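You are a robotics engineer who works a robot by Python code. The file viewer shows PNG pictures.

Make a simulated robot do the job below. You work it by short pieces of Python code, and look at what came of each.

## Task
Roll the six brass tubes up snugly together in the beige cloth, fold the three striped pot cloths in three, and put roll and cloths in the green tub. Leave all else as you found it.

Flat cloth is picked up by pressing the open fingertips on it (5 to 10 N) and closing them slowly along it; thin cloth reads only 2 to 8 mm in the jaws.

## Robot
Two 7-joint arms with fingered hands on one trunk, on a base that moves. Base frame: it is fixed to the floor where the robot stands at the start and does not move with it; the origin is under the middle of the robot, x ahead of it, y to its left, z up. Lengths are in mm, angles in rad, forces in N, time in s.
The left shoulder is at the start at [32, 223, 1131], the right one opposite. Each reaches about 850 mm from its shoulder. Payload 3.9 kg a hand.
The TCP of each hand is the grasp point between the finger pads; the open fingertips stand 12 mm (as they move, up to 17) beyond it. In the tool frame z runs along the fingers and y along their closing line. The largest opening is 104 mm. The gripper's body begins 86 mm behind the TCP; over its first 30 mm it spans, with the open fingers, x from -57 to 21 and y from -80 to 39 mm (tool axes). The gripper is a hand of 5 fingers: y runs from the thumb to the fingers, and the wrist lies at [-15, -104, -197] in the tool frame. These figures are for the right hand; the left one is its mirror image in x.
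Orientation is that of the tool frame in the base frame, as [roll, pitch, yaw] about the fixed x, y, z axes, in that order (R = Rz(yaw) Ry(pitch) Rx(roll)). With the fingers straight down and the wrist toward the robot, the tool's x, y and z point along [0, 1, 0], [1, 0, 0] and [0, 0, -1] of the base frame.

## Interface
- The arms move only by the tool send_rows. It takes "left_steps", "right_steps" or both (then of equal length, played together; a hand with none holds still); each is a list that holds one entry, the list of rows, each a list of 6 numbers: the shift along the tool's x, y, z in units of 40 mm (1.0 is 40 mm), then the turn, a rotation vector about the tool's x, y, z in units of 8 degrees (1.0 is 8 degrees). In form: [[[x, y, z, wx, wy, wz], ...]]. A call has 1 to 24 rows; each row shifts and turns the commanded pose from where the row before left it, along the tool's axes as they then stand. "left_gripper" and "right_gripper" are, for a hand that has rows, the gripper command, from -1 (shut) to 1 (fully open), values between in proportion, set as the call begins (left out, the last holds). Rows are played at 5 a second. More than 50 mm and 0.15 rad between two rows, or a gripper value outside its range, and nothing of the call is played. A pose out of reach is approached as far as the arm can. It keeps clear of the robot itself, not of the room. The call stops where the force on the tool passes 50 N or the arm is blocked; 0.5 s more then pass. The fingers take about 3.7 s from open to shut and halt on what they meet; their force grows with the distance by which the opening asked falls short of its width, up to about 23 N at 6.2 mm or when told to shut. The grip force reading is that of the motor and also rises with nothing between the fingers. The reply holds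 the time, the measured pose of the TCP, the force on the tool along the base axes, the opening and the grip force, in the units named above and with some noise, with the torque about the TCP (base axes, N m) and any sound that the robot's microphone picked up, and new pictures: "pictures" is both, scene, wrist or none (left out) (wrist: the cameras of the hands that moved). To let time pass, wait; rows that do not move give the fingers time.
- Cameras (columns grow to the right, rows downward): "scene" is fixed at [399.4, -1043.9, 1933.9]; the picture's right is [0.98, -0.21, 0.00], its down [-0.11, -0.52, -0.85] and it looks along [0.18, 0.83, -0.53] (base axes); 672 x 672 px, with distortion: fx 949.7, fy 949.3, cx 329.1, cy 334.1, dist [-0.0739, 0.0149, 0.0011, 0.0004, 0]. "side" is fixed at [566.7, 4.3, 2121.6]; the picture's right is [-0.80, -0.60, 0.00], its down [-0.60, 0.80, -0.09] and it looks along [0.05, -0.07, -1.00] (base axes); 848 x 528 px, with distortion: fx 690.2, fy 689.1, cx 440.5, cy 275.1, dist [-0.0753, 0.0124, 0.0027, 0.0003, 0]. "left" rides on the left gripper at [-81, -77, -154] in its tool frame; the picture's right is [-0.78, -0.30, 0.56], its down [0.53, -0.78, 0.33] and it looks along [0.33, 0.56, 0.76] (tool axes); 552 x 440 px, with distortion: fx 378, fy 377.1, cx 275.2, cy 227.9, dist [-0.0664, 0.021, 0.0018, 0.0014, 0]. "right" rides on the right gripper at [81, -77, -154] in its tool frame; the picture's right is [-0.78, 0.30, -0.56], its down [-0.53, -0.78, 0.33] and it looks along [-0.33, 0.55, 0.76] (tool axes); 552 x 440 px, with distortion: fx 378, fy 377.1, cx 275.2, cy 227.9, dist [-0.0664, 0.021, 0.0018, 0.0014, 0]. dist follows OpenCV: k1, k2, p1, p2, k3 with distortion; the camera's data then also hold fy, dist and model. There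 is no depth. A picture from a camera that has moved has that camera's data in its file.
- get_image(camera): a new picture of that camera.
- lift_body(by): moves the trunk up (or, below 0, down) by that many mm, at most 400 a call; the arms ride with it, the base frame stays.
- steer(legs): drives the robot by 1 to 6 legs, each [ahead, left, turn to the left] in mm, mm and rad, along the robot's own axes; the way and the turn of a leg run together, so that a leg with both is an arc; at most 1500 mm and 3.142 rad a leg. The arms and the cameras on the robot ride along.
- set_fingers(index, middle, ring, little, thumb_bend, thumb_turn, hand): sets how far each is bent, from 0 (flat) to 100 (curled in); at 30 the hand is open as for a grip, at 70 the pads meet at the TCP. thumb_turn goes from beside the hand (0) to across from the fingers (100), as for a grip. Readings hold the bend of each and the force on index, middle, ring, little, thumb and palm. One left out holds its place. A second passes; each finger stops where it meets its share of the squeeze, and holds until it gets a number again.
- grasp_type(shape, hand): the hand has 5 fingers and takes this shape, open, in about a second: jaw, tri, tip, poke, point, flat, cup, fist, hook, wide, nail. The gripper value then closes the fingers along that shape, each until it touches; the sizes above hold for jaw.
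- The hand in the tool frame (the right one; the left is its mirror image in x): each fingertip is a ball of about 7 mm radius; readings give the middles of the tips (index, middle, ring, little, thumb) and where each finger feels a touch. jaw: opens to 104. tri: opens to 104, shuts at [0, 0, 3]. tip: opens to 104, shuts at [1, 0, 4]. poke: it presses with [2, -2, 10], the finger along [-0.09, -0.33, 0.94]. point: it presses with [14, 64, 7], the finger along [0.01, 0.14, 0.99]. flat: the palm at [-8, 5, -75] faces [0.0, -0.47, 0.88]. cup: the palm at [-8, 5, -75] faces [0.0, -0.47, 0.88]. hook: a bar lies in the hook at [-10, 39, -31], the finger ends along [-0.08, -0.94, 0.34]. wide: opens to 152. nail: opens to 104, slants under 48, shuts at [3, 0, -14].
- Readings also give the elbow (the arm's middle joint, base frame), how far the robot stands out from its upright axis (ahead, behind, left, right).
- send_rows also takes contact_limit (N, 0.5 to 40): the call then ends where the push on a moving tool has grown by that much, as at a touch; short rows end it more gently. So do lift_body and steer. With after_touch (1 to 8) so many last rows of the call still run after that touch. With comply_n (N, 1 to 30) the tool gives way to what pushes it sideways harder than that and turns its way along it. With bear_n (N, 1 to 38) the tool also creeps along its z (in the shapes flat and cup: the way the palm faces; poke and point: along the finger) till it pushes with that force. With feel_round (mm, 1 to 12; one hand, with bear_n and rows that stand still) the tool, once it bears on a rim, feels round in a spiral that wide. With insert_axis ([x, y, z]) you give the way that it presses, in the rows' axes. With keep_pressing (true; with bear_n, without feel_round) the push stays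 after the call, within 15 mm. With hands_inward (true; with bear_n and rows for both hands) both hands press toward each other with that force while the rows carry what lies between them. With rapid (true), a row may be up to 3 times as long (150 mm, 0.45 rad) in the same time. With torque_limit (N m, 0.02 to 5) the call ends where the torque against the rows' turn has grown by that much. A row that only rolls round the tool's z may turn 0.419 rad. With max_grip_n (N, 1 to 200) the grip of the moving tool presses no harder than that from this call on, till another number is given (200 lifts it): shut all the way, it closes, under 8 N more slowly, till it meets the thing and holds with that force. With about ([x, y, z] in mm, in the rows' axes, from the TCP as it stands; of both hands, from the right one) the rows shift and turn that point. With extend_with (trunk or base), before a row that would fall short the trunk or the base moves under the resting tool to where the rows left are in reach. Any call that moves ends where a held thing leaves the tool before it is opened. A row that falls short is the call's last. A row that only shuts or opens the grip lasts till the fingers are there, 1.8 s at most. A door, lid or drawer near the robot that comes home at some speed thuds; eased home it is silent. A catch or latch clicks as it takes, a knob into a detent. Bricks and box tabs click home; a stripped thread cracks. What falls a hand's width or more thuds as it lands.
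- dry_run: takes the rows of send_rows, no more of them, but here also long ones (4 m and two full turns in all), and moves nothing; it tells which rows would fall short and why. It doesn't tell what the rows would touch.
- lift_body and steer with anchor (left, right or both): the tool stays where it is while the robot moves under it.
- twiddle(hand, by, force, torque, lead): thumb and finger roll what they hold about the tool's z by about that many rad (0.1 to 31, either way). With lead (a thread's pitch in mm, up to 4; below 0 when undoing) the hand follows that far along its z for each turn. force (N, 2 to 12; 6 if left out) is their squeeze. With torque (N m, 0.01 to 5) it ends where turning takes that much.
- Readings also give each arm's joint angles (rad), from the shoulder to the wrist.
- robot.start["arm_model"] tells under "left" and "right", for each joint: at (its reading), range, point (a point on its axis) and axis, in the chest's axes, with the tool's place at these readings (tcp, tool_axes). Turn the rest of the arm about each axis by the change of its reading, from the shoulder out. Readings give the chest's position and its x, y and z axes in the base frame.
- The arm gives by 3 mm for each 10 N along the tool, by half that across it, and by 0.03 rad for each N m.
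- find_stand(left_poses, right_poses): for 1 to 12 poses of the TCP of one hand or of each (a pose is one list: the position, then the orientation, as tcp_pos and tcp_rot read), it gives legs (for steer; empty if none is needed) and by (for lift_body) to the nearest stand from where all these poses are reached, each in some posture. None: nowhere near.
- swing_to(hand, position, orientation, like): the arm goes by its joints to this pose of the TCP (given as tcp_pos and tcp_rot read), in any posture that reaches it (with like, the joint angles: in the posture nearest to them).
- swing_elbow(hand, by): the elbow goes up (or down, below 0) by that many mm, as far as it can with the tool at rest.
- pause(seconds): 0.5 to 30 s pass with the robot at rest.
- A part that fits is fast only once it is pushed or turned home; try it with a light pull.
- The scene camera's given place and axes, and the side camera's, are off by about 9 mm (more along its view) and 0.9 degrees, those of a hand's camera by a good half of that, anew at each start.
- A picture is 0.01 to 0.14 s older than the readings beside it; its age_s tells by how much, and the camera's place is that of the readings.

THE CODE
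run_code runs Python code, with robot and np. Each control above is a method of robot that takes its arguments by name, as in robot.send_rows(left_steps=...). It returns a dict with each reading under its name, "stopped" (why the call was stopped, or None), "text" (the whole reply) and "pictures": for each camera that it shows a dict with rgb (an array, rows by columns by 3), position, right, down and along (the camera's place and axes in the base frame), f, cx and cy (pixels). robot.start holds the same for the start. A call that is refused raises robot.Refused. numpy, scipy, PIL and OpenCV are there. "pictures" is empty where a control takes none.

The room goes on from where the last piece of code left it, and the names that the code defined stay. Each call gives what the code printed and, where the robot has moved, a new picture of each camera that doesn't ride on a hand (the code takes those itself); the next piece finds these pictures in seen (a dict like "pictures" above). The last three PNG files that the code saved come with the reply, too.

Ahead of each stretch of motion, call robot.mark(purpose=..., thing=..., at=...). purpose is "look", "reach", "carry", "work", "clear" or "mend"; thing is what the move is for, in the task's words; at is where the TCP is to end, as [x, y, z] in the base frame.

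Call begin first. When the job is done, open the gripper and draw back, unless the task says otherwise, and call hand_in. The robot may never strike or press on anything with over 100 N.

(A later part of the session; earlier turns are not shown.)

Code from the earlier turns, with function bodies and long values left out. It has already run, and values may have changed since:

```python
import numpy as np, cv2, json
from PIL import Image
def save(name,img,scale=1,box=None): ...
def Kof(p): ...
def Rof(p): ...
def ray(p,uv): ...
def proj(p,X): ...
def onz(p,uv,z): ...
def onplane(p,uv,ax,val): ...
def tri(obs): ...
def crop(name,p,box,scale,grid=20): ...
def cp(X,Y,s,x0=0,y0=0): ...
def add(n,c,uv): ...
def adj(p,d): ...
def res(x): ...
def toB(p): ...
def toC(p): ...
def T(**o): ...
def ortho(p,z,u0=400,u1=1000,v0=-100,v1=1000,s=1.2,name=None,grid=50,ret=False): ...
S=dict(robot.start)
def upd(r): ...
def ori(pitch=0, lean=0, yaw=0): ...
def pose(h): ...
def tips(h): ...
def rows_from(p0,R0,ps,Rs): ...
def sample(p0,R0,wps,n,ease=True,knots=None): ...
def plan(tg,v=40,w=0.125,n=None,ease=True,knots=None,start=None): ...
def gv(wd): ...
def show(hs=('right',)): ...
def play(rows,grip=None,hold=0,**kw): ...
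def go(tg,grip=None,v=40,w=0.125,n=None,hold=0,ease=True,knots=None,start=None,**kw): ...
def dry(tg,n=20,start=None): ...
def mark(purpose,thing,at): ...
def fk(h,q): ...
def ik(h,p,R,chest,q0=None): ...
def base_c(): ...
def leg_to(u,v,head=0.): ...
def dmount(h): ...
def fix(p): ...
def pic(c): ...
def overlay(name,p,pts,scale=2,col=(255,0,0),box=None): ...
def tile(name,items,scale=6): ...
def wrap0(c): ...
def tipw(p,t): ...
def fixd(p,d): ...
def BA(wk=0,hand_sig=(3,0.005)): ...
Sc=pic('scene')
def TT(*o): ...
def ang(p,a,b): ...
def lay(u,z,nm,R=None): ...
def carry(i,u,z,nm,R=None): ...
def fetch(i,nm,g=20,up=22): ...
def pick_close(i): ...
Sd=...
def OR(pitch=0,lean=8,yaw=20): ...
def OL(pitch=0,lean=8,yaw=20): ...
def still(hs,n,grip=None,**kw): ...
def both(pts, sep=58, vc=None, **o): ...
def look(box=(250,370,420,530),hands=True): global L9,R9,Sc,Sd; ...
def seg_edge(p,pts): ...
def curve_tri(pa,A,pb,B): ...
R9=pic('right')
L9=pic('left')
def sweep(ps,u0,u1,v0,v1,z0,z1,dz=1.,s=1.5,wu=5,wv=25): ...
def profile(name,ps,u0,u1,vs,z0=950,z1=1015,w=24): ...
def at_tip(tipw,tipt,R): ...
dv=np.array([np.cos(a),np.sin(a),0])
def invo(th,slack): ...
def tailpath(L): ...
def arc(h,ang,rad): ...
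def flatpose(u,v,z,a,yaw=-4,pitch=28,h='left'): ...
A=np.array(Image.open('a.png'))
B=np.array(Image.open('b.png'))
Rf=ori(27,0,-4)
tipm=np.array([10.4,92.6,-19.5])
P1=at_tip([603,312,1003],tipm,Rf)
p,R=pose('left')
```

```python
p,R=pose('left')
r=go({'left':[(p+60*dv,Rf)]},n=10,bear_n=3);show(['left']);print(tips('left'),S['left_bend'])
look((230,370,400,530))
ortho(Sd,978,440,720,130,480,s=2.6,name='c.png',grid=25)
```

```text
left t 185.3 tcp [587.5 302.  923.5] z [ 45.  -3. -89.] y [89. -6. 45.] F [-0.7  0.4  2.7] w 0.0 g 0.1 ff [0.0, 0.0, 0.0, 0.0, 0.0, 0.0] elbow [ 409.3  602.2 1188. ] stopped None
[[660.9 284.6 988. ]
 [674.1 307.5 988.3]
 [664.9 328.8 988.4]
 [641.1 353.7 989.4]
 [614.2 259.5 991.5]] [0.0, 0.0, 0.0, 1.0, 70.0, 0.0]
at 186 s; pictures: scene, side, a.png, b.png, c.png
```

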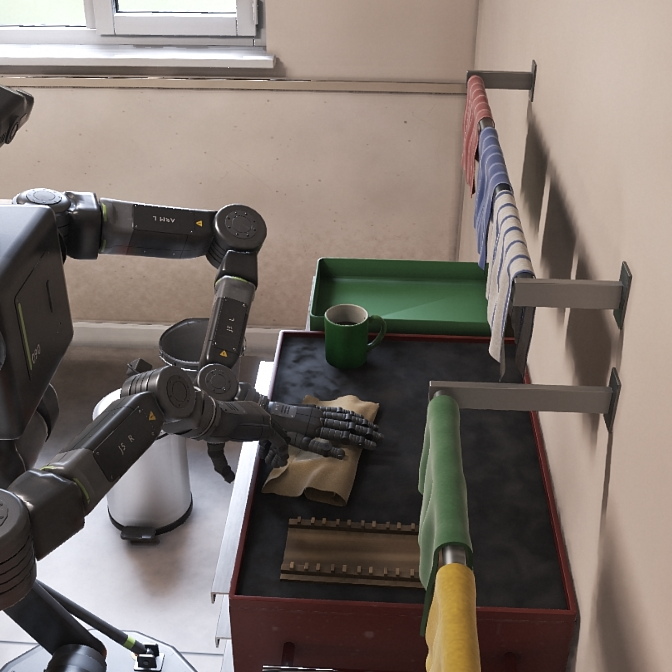

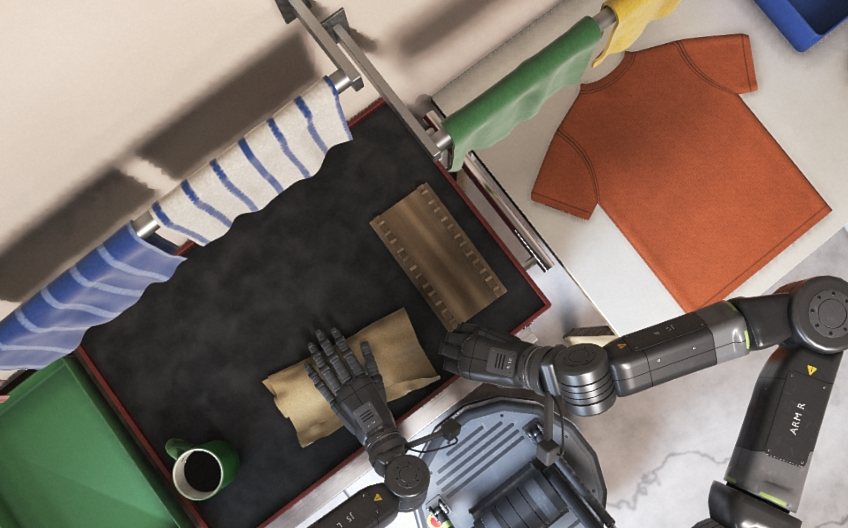

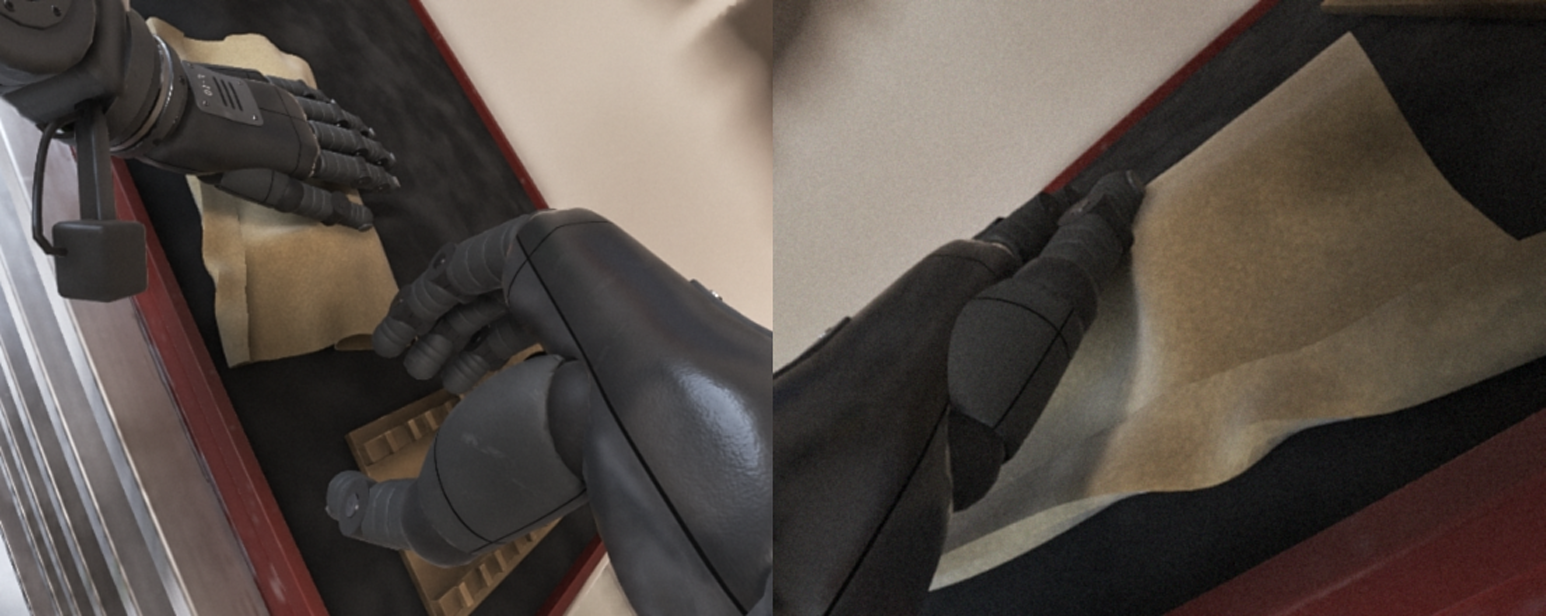

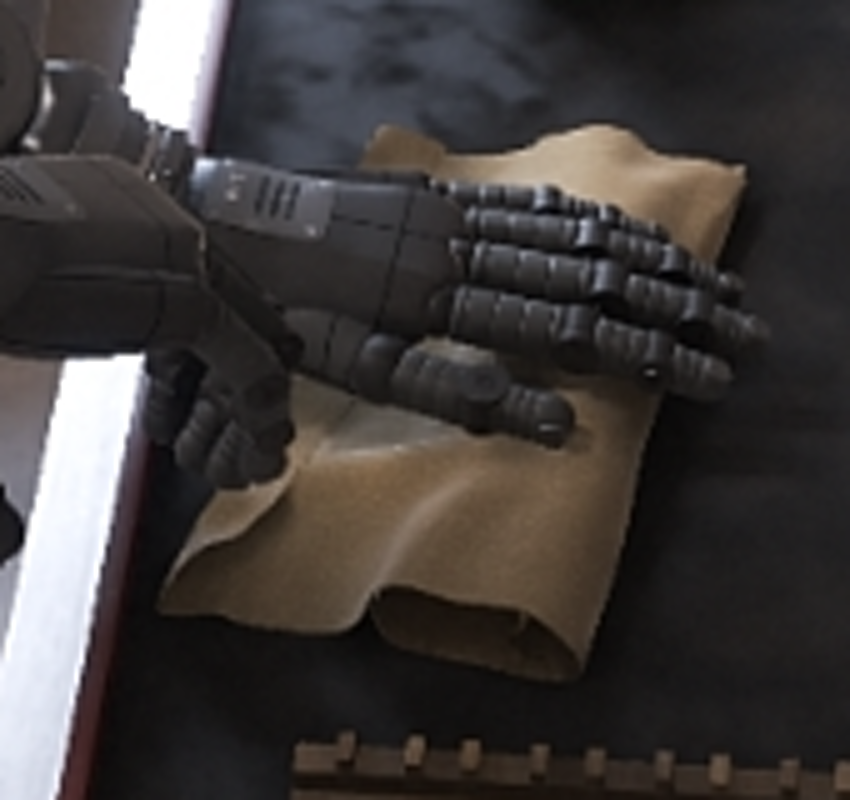

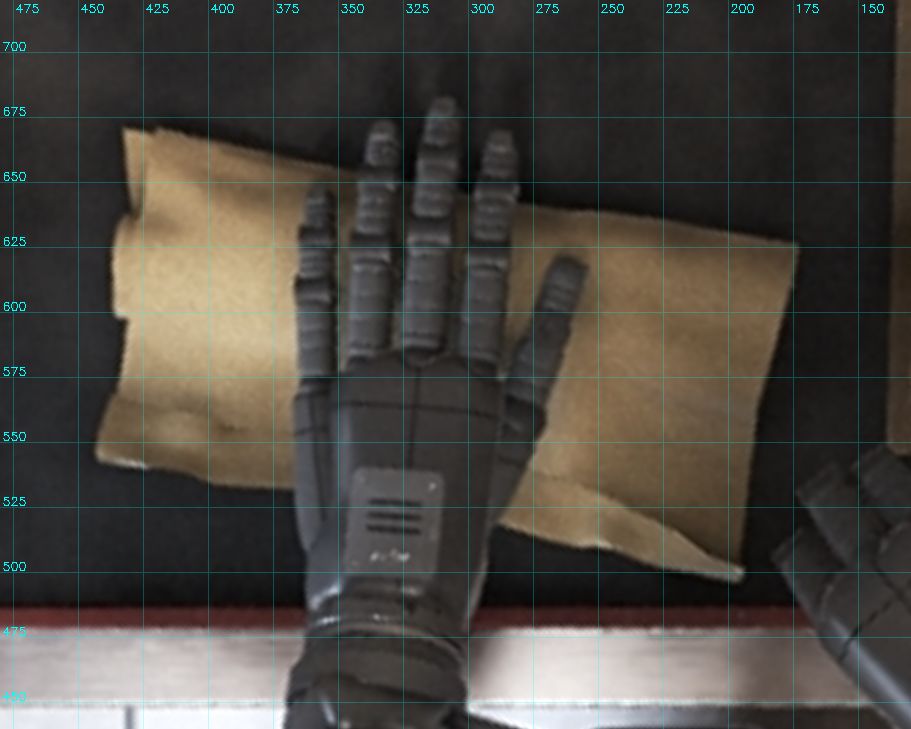

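```python
def stroke(d,yaw,n,cu,direc=0,F=3,pitch=27,dz=0):
    # contact point at u=cu under the hand's middle; shift by d, turning about it
    p,R=pose('left');t=tips('left');c=np.array([cu,t[1,1]+2,987.]);ct=R.T@(c-p)
    R2=ori(pitch,0,yaw);c2=c+d*np.array([np.cos(np.radians(direc)),np.sin(np.radians(direc)),0])+[0,0,dz]
    mark('work','beige cloth',c2-R2@ct)
    r=go({'left':[(c2-R2@ct,R2)]},n=n,bear_n=F);show(['left']);print(tips('left'),S['left_bend'])
stroke(70,4,11,620,-3)
look((230,370,400,530))
ortho(Sd,978,480,760,130,480,s=2.6,name='c.png',grid=25)
```

```text
left t 188.2 tcp [658.8 293.5 922.6] z [ 46.   3. -89.] y [89.  6. 46.] F [-0.5  0.2  1.3] w 0.0 g 0.0 ff [0.1, 0.0, 0.0, 0.0, 0.0, 0.0] elbow [ 418.1  567.3 1178. ] stopped None
[[733.7 285.8 987.3]
 [743.7 310.3 987.7]
 [731.7 330.2 987.9]
 [704.8 351.7 988.9]
 [690.  258.  989.9]] [0.0, 0.0, 0.0, 1.0, 71.0, 0.0]
at 188 s; pictures: scene, side, a.png, b.png, c.png
```

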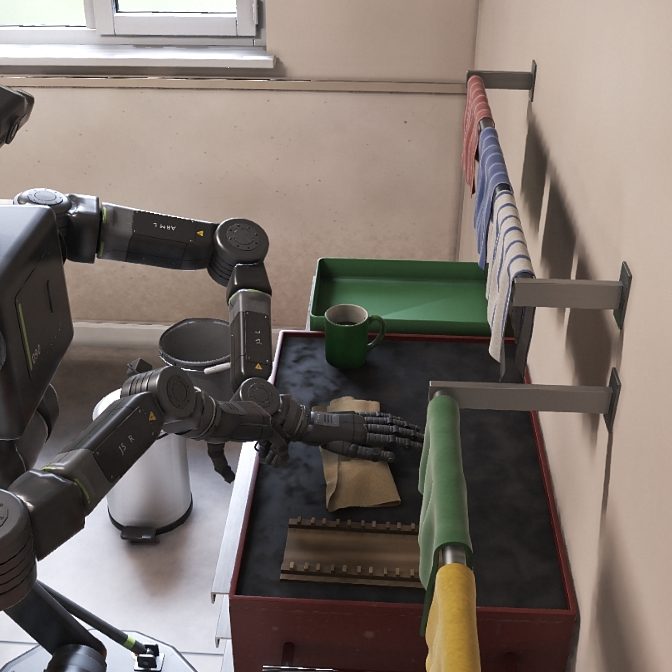

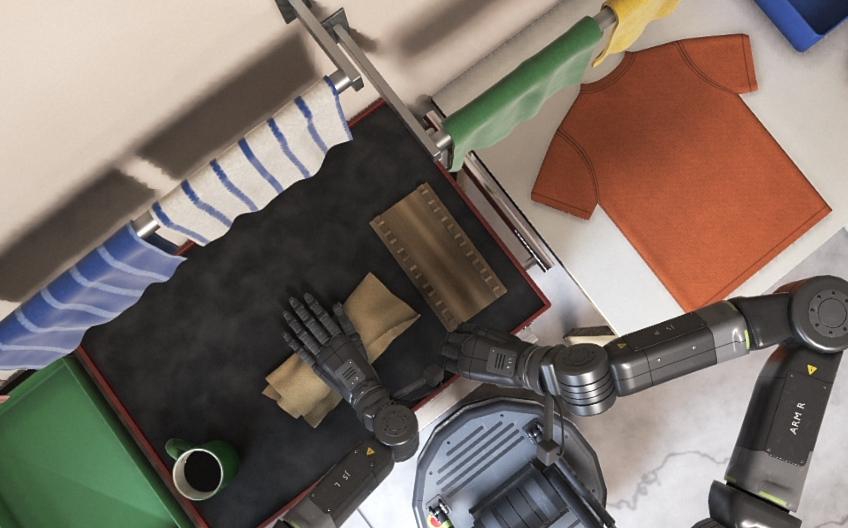

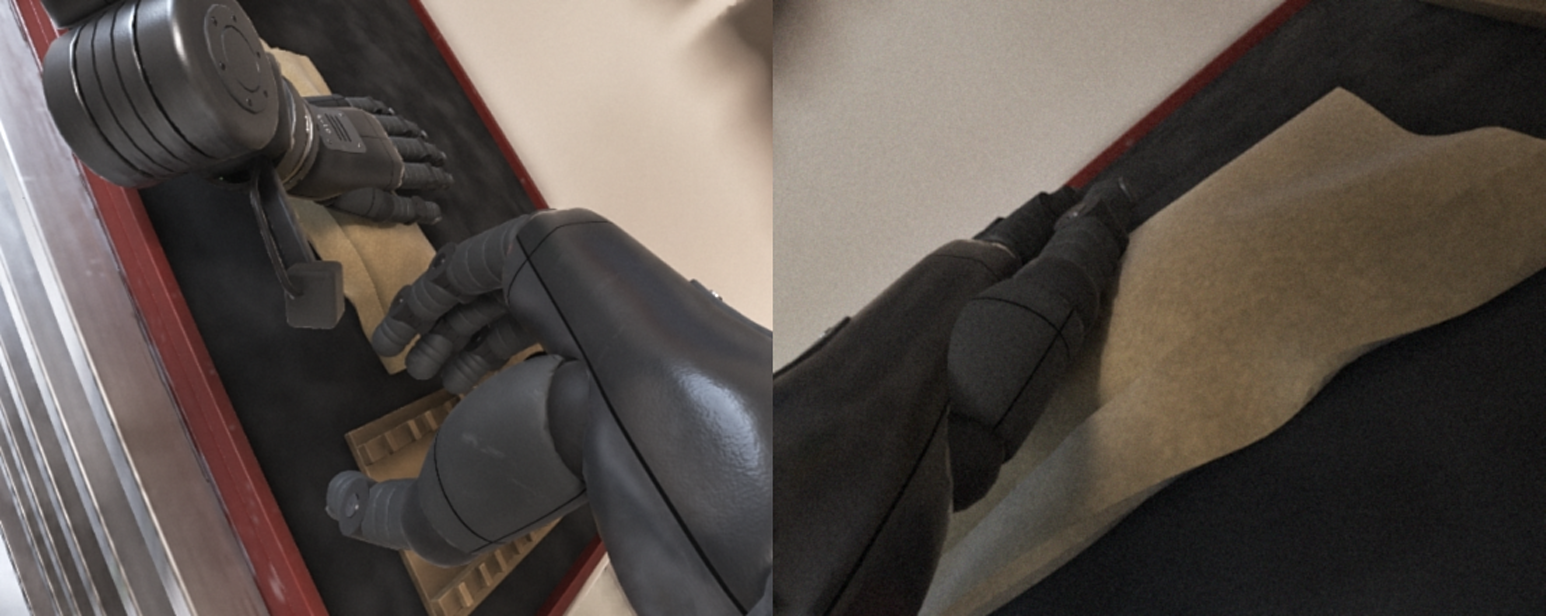

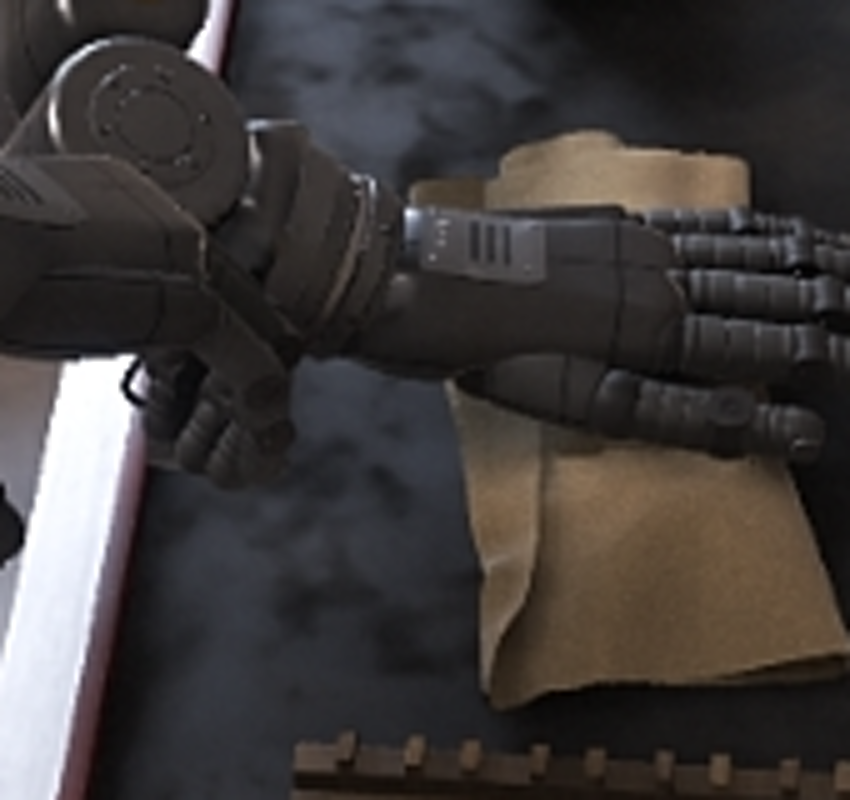

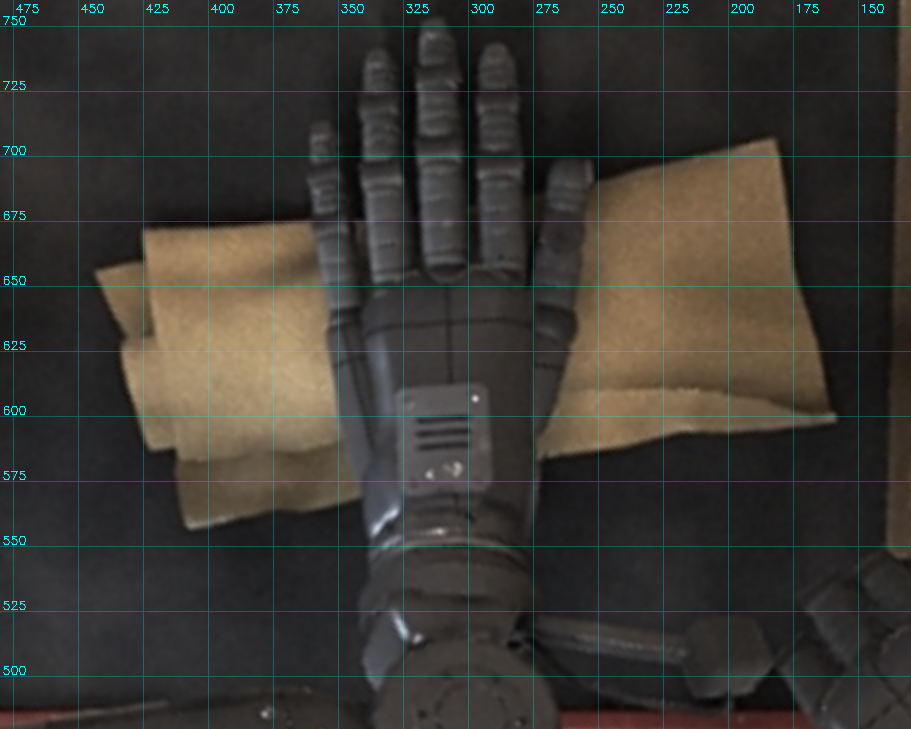

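```python
crop('a.png',Sc,(310,440,430,520),9,grid=0)
crop('b.png',Sc,(305,385,395,425),11,grid=0)
crop('c.png',Sd,(245,255,435,440),6,grid=0)
print(S['left_torque'],S['left_ft_force'],S.get('left_touch'))
print(r['text'][:1800])
```

```text
[-0.05, 0.05, -0.05] [-0.4, 0.3, 1.3] [None, None, None, None, [-3.3, -10.2, 12.3]]
t: 185.3
left_tcp_pos: [647.3, 131.8, 923.5]
left_tcp_rot: [2.67, 0.003, 1.227]
left_ft_force: [-0.6, 0.6, 2.7]
left_torque: [-0.15, -0.02, -0.06]
left_width: 0.0
left_grasp_force: 0.1
left_shape: flat
left_bend: [0.0, 0.0, 0.0, 1.0, 70.0, 0.0]
left_finger forces: [0.0, 0.0, 0.0, 0.0, 0.0, 0.0]
left_fingertips: [[-12.5, 95.6, -23.6], [11.3, 106.1, -18.7], [31.9, 96.7, -23.7], [55.1, 74.5, -36.2], [-40.8, 57.2, -47.0]]
left_joint angles: [1.368, 0.387, -2.047, 1.913, 0.021, -1.393, 1.977]
left_elbow: [557.0, 469.0, 1188.0]
right_tcp_pos: [508.1, 1.4, 1064.8]
right_tcp_rot: [3.002, 0.0, 1.991]
right_ft_force: [0.1, 0.1, 0.0]
right_torque: [-0.02, 0.01, 0.0]
right_width: 44.5
right_grasp_force: 0.0
right_shape: jaw
right_bend: [53.0, 53.0, 53.0, 53.0, 53.0, 100.0]
right_finger forces: [0.0, 0.0, 0.0, 0.1, 0.0, 0.0]
right_fingertips: [[6.3, 29.6, 3.3], [-11.0, 30.6, 4.9], [-27.1, 29.7, -0.1], [-42.4, 31.7, -12.0], [0.4, -31.0, 2.6]]
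right_joint angles: [1.55, 1.1, -1.6, 2.337, 1.037, -0.899, 0.731]
right_elbow: [207.0, -303.0, 1256.0]
left joints allow a turn about the tool's z of: [4.014, -1.571]
trunk travel left (down, up): [-373.0, 18.0]
robot x, y, heading: [168.3, 233.4, -0.266]
stands out: [580.0, 320.0, 400.0, 570.0]
chest position: [141.4, 238.5, 1259.6]
chest axes: [[0.9648, -0.263, -0.0026], [0.263, 0.9648, 0.0009], [0.0023, -0.0015, 1.0]]
at 188 s; pictures: a.png, b.png, c.png
```

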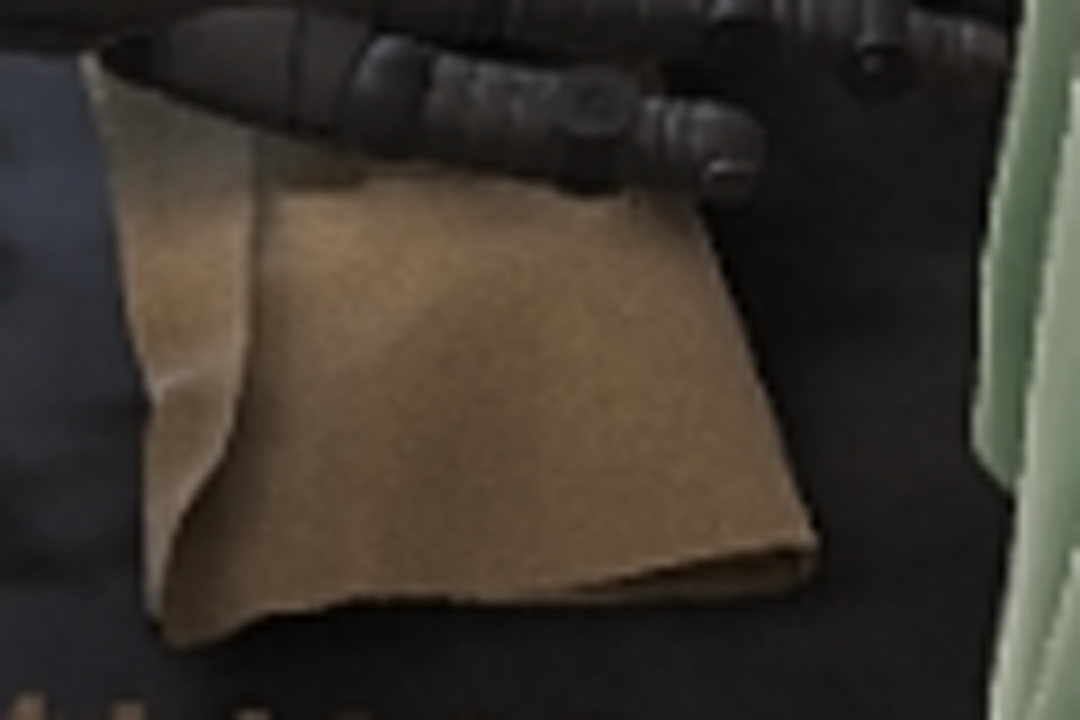

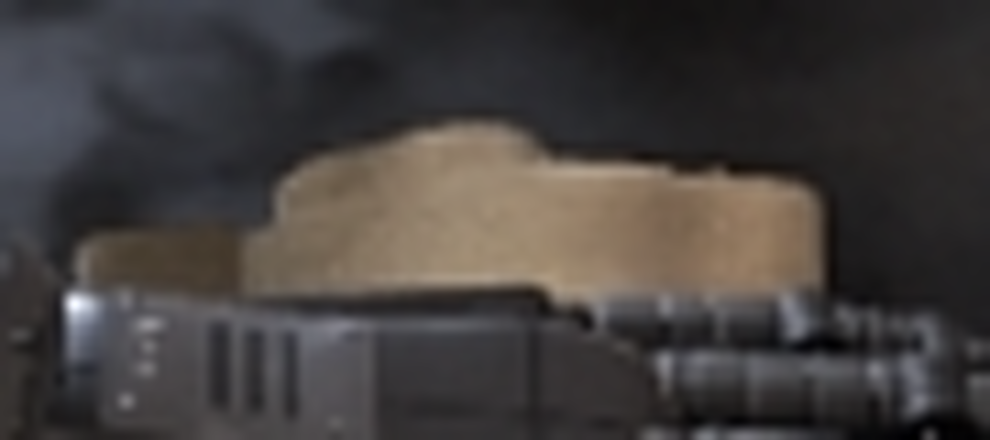

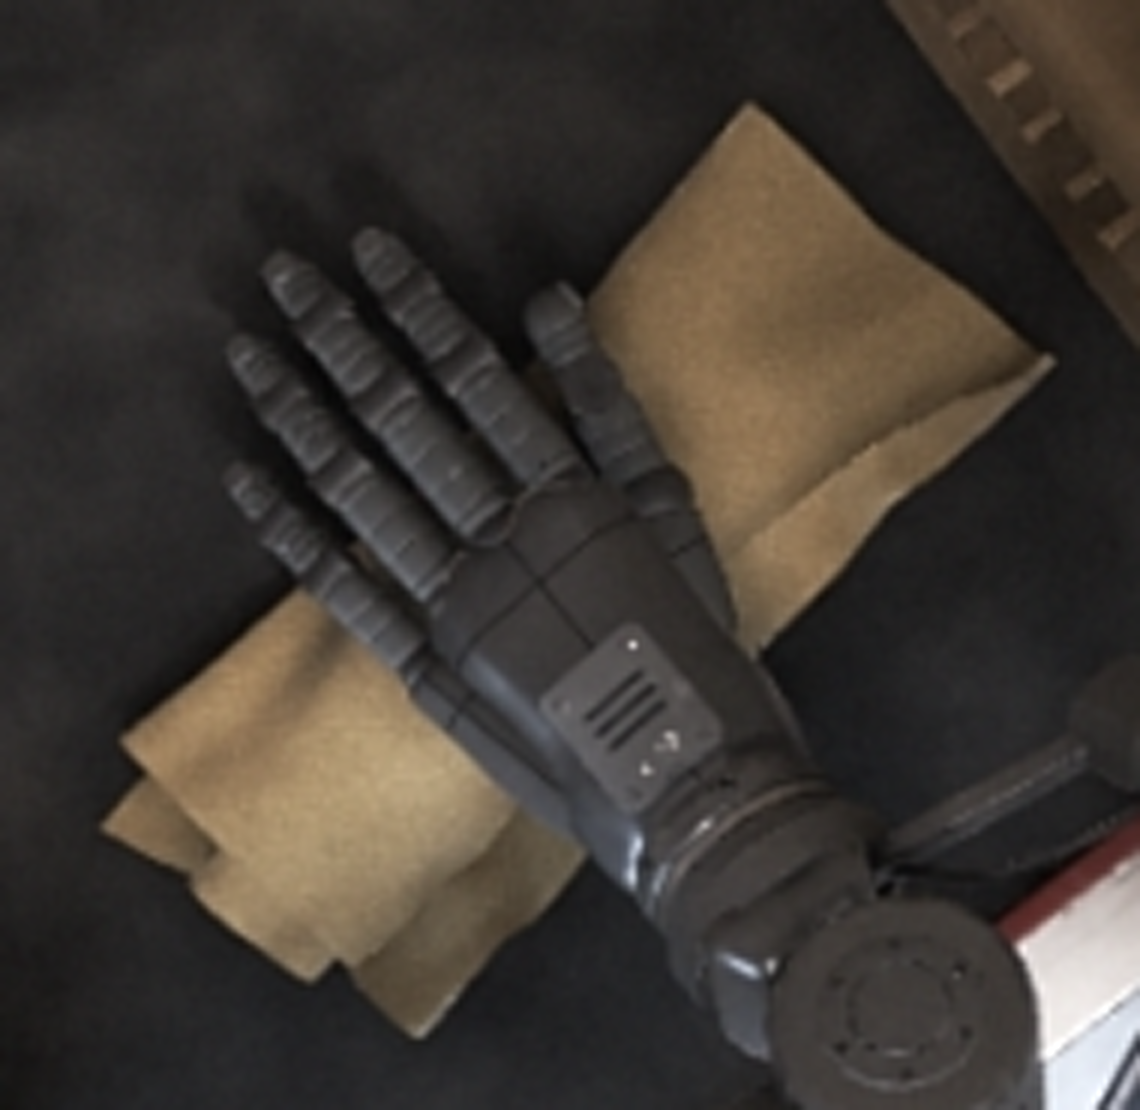

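```python
p,R=pose('left');tm=R.T@(tips('left')[1]-p);print(tm)
R2=ori(8,0,6)
P2=at_tip([590,300,1008],tm,R2)
mark('mend','beige cloth',P2)
r=go({'left':[(p+[-3,0,22],ori(24,0,4)),(P2+[30,0,14],ori(11,0,6)),(P2,R2)]},v=35);show(['left']);print(tips('left'))
look((270,370,440,530))
ortho(Sd,975,480,760,130,480,s=2.6,name='c.png',grid=25)
```

```text
[ 11.3 106.1 -18.7]
left t 190.7 tcp [490.1 278.1 974.6] z [ 14.   2. -99.] y [98. 10. 14.] F [0.1 0.1 0.4] w 0.0 g 0.0 ff [0.1, 0.1, 0.0, 0.0, 0.0, 0.0] elbow [ 422.1  571.5 1204. ] stopped None
[[ 582.3  275.1 1011.4]
 [ 590.8  300.  1008.2]
 [ 578.6  319.4 1011.9]
 [ 552.6  339.8 1021.3]
 [ 543.   243.  1028.9]]
at 191 s; pictures: scene, side, a.png, b.png, c.png
```

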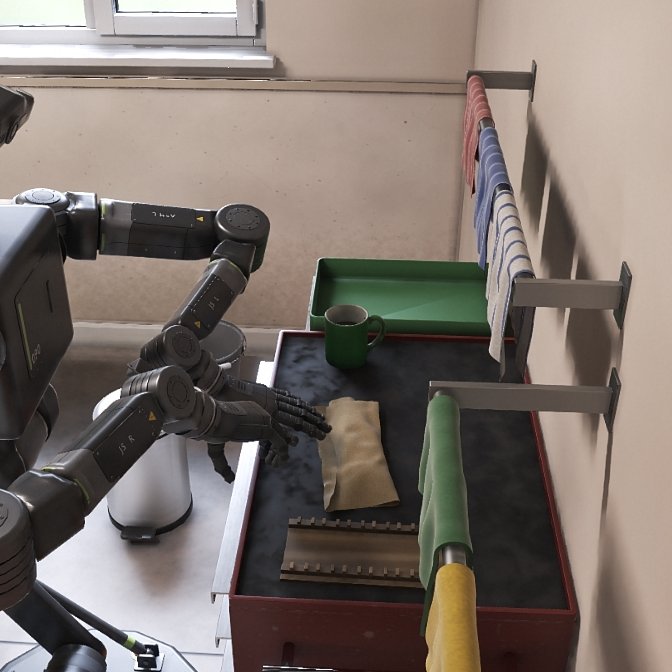

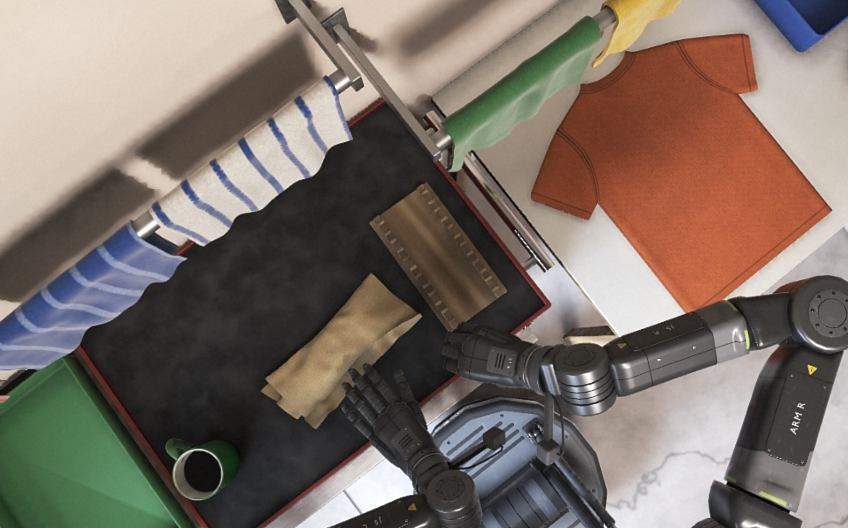

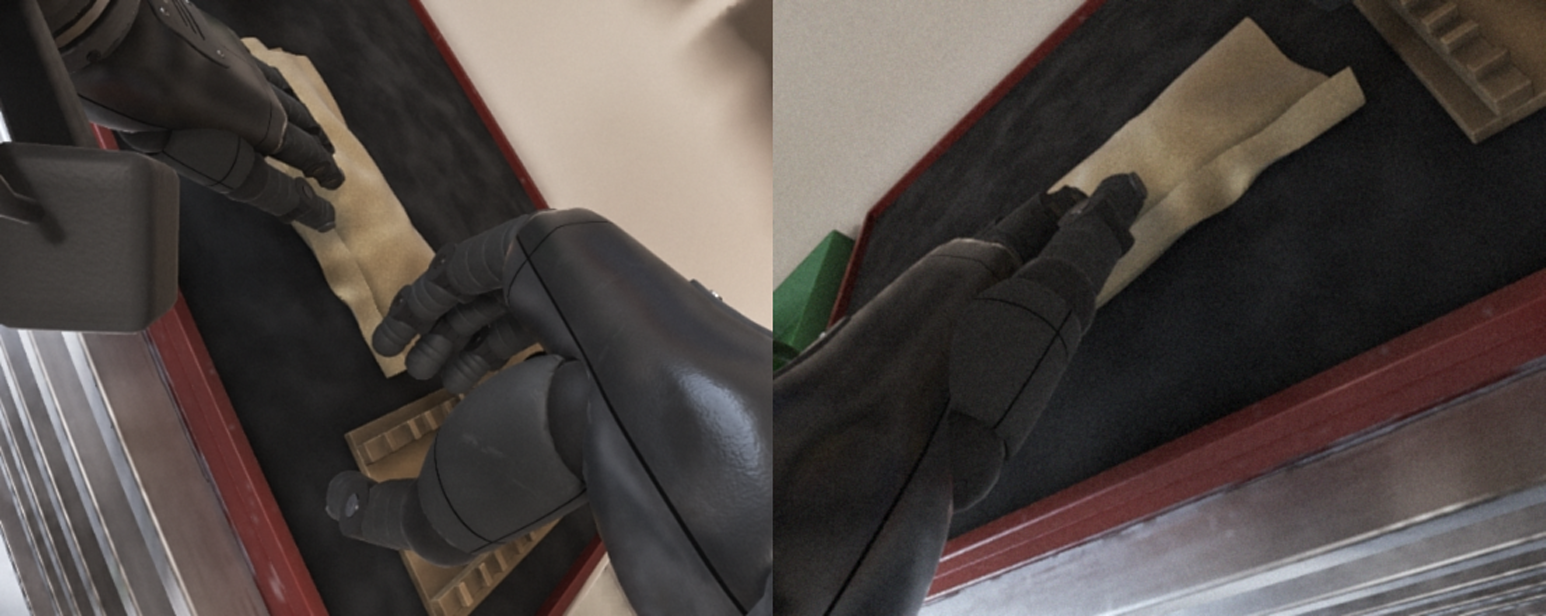

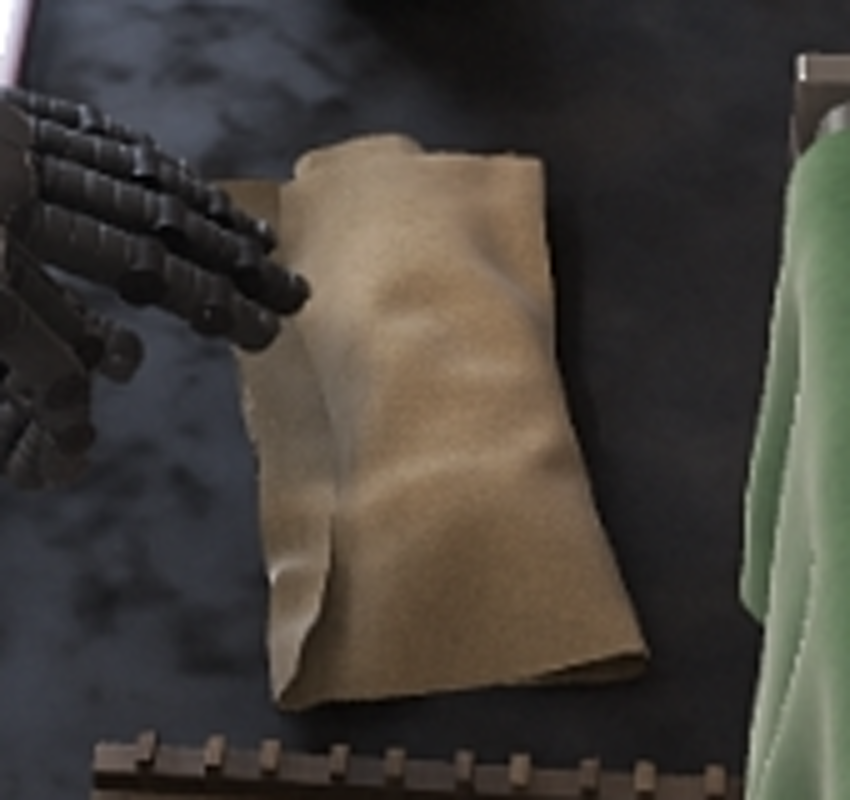

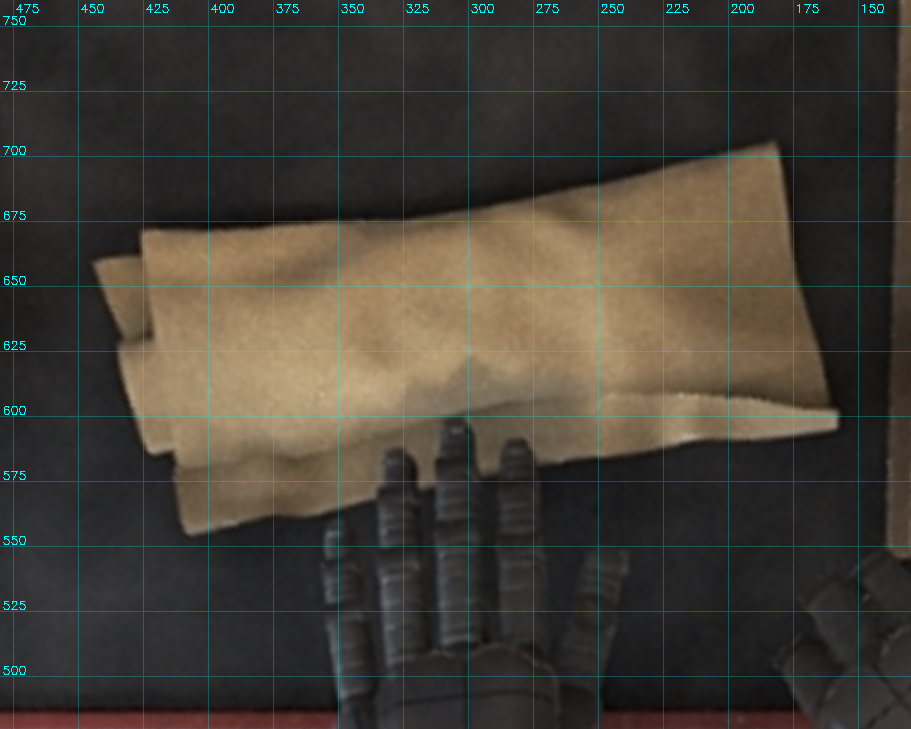

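```python
profile('a.png',[Sc,Sd],560,730,[210,250,290,330,370],z1=1000)
profile('b.png',[R9,Sd],560,730,[250,290,330,370],z1=1000)
profile('c.png',[L9,Sd],560,730,[190,220,250,280],z1=1000)
```

```text
at 191 s; pictures: a.png, b.png, c.png
```

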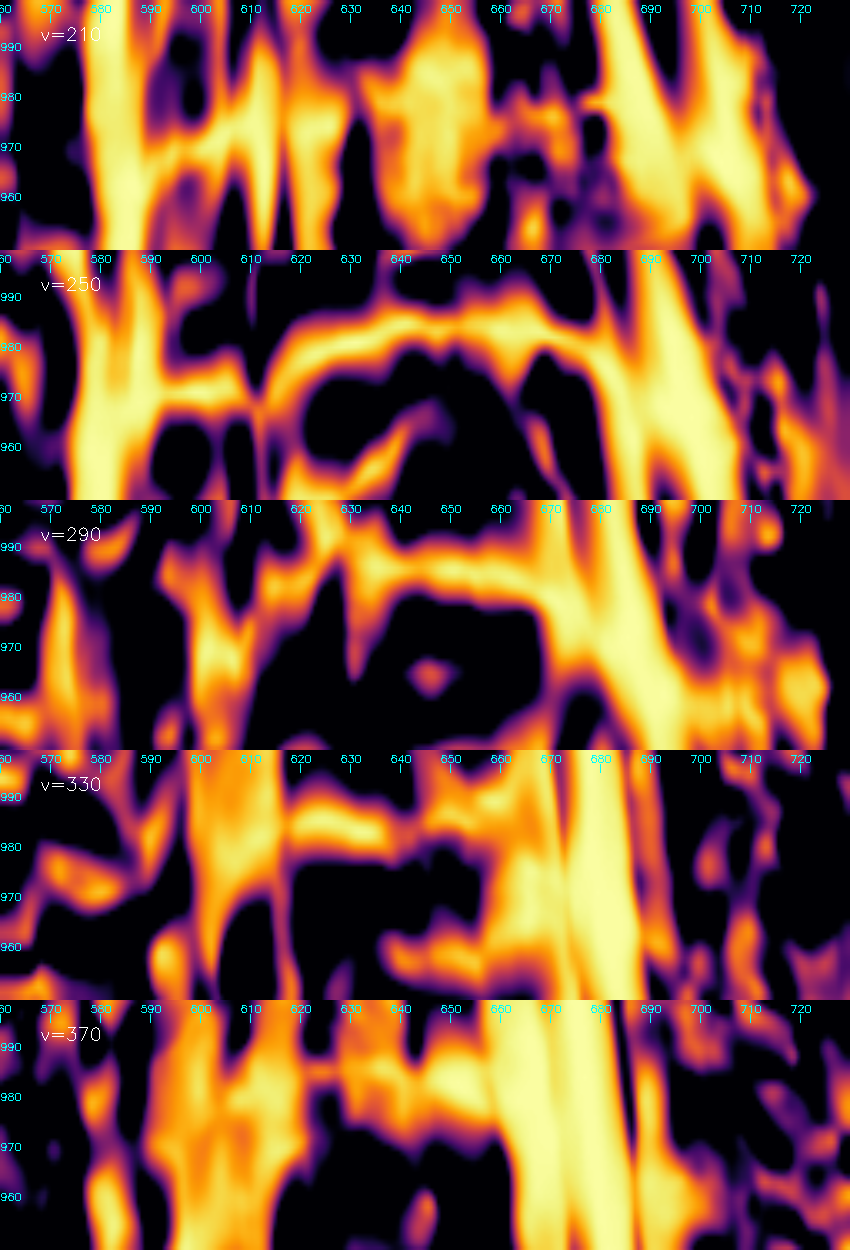

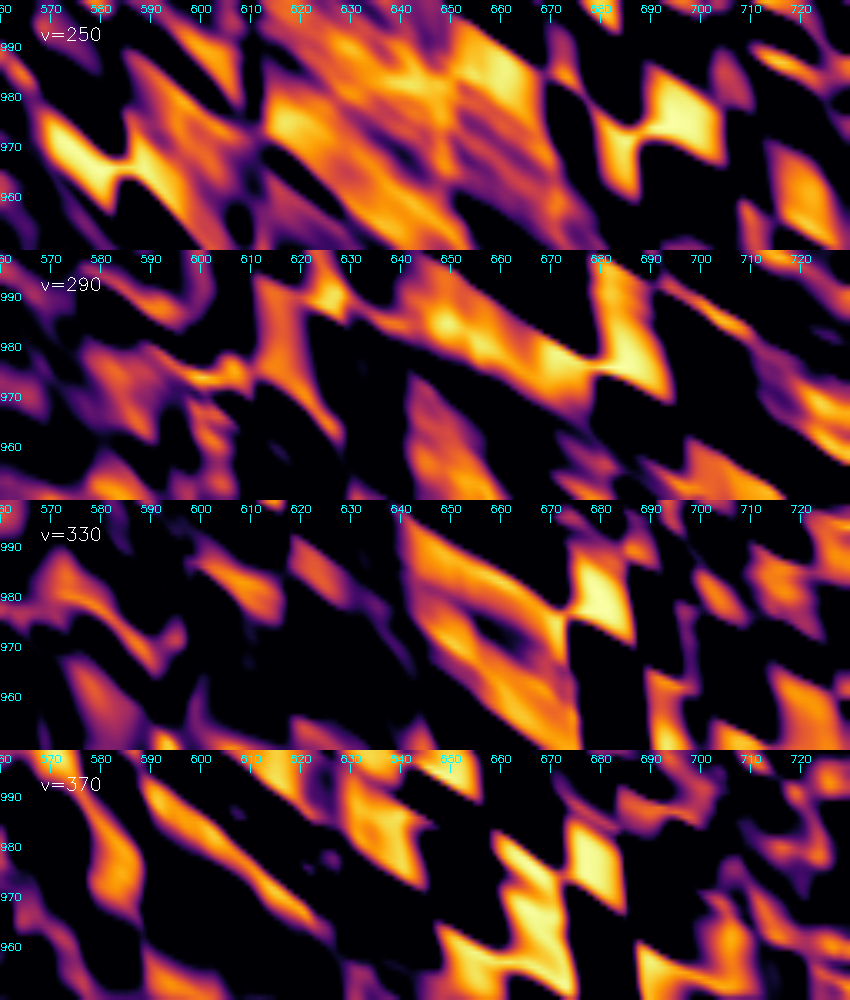

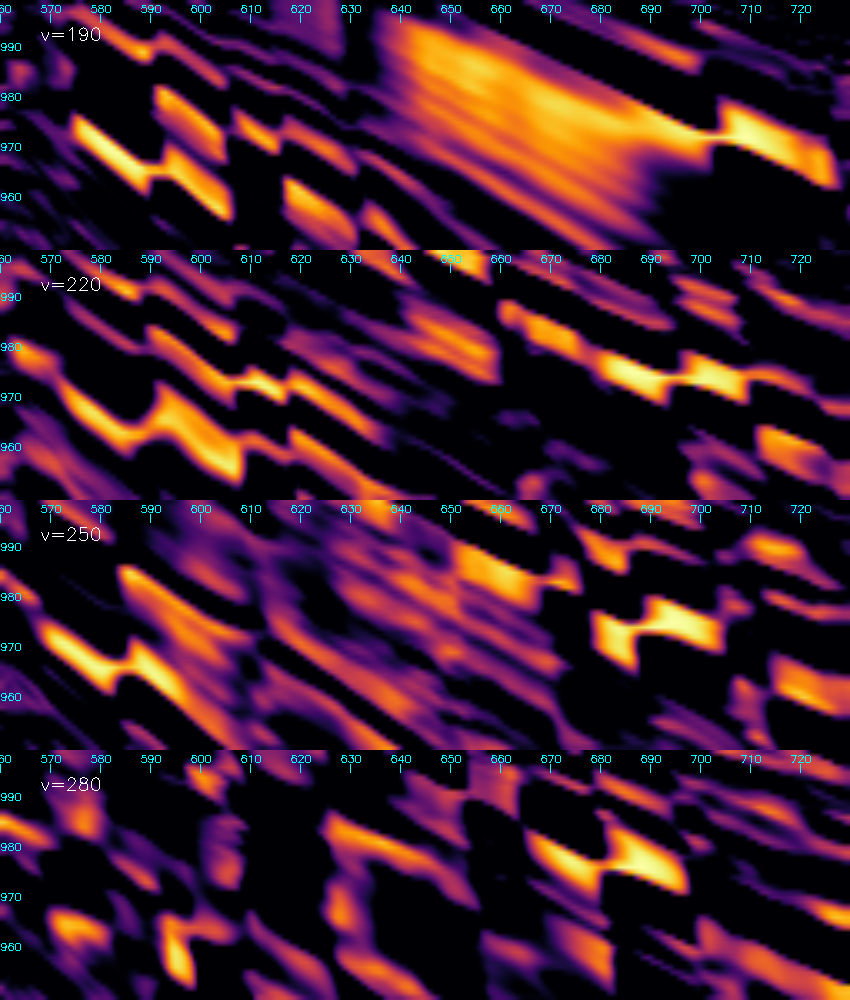

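```python
R2=ori(6,0,9)
P3=at_tip([607,296,984],tm,R2);P4=at_tip([604,295.5,971],tm,R2)
mark('work','beige cloth',P4+[-38,-6,0])
r=go({'left':[(P3+[0,0,8],R2),(P3,R2),(P4,R2)]},n=5);show(['left']);print(tips('left'))
r=still(['left'],4,bear_n=3);show(['left']);print(tips('left'))
look((270,370,440,530))
```

```text
left t 192.4 tcp [503.3 267.8 941.7] z [ 11.   1. -99.] y [98. 16. 11.] F [-0.5 -0.   1.9] w 0.0 g 0.1 ff [0.0, 0.0, 0.0, 0.0, 0.2, 0.0] elbow [ 419.9  560.5 1181. ] stopped None
[[596.7 270.  975.4]
 [604.7 294.9 973.2]
 [590.8 314.  975.4]
 [564.1 333.4 985.3]
 [559.7 236.3 994.7]]
left t 193.4 tcp [502.8 267.9 940.6] z [ 11.   1. -99.] y [98. 16. 11.] F [-0.6  0.   1.7] w 0.0 g 0.1 ff [0.0, 0.1, 0.0, 0.0, 0.0, 0.1] elbow [ 419.9  560.5 1181. ] stopped None
[[596.1 270.2 974.3]
 [603.1 295.3 972.2]
 [590.3 314.2 974.3]
 [563.5 333.5 984.2]
 [559.1 236.5 993.6]]
at 193 s; pictures: scene, side, a.png, b.png
```

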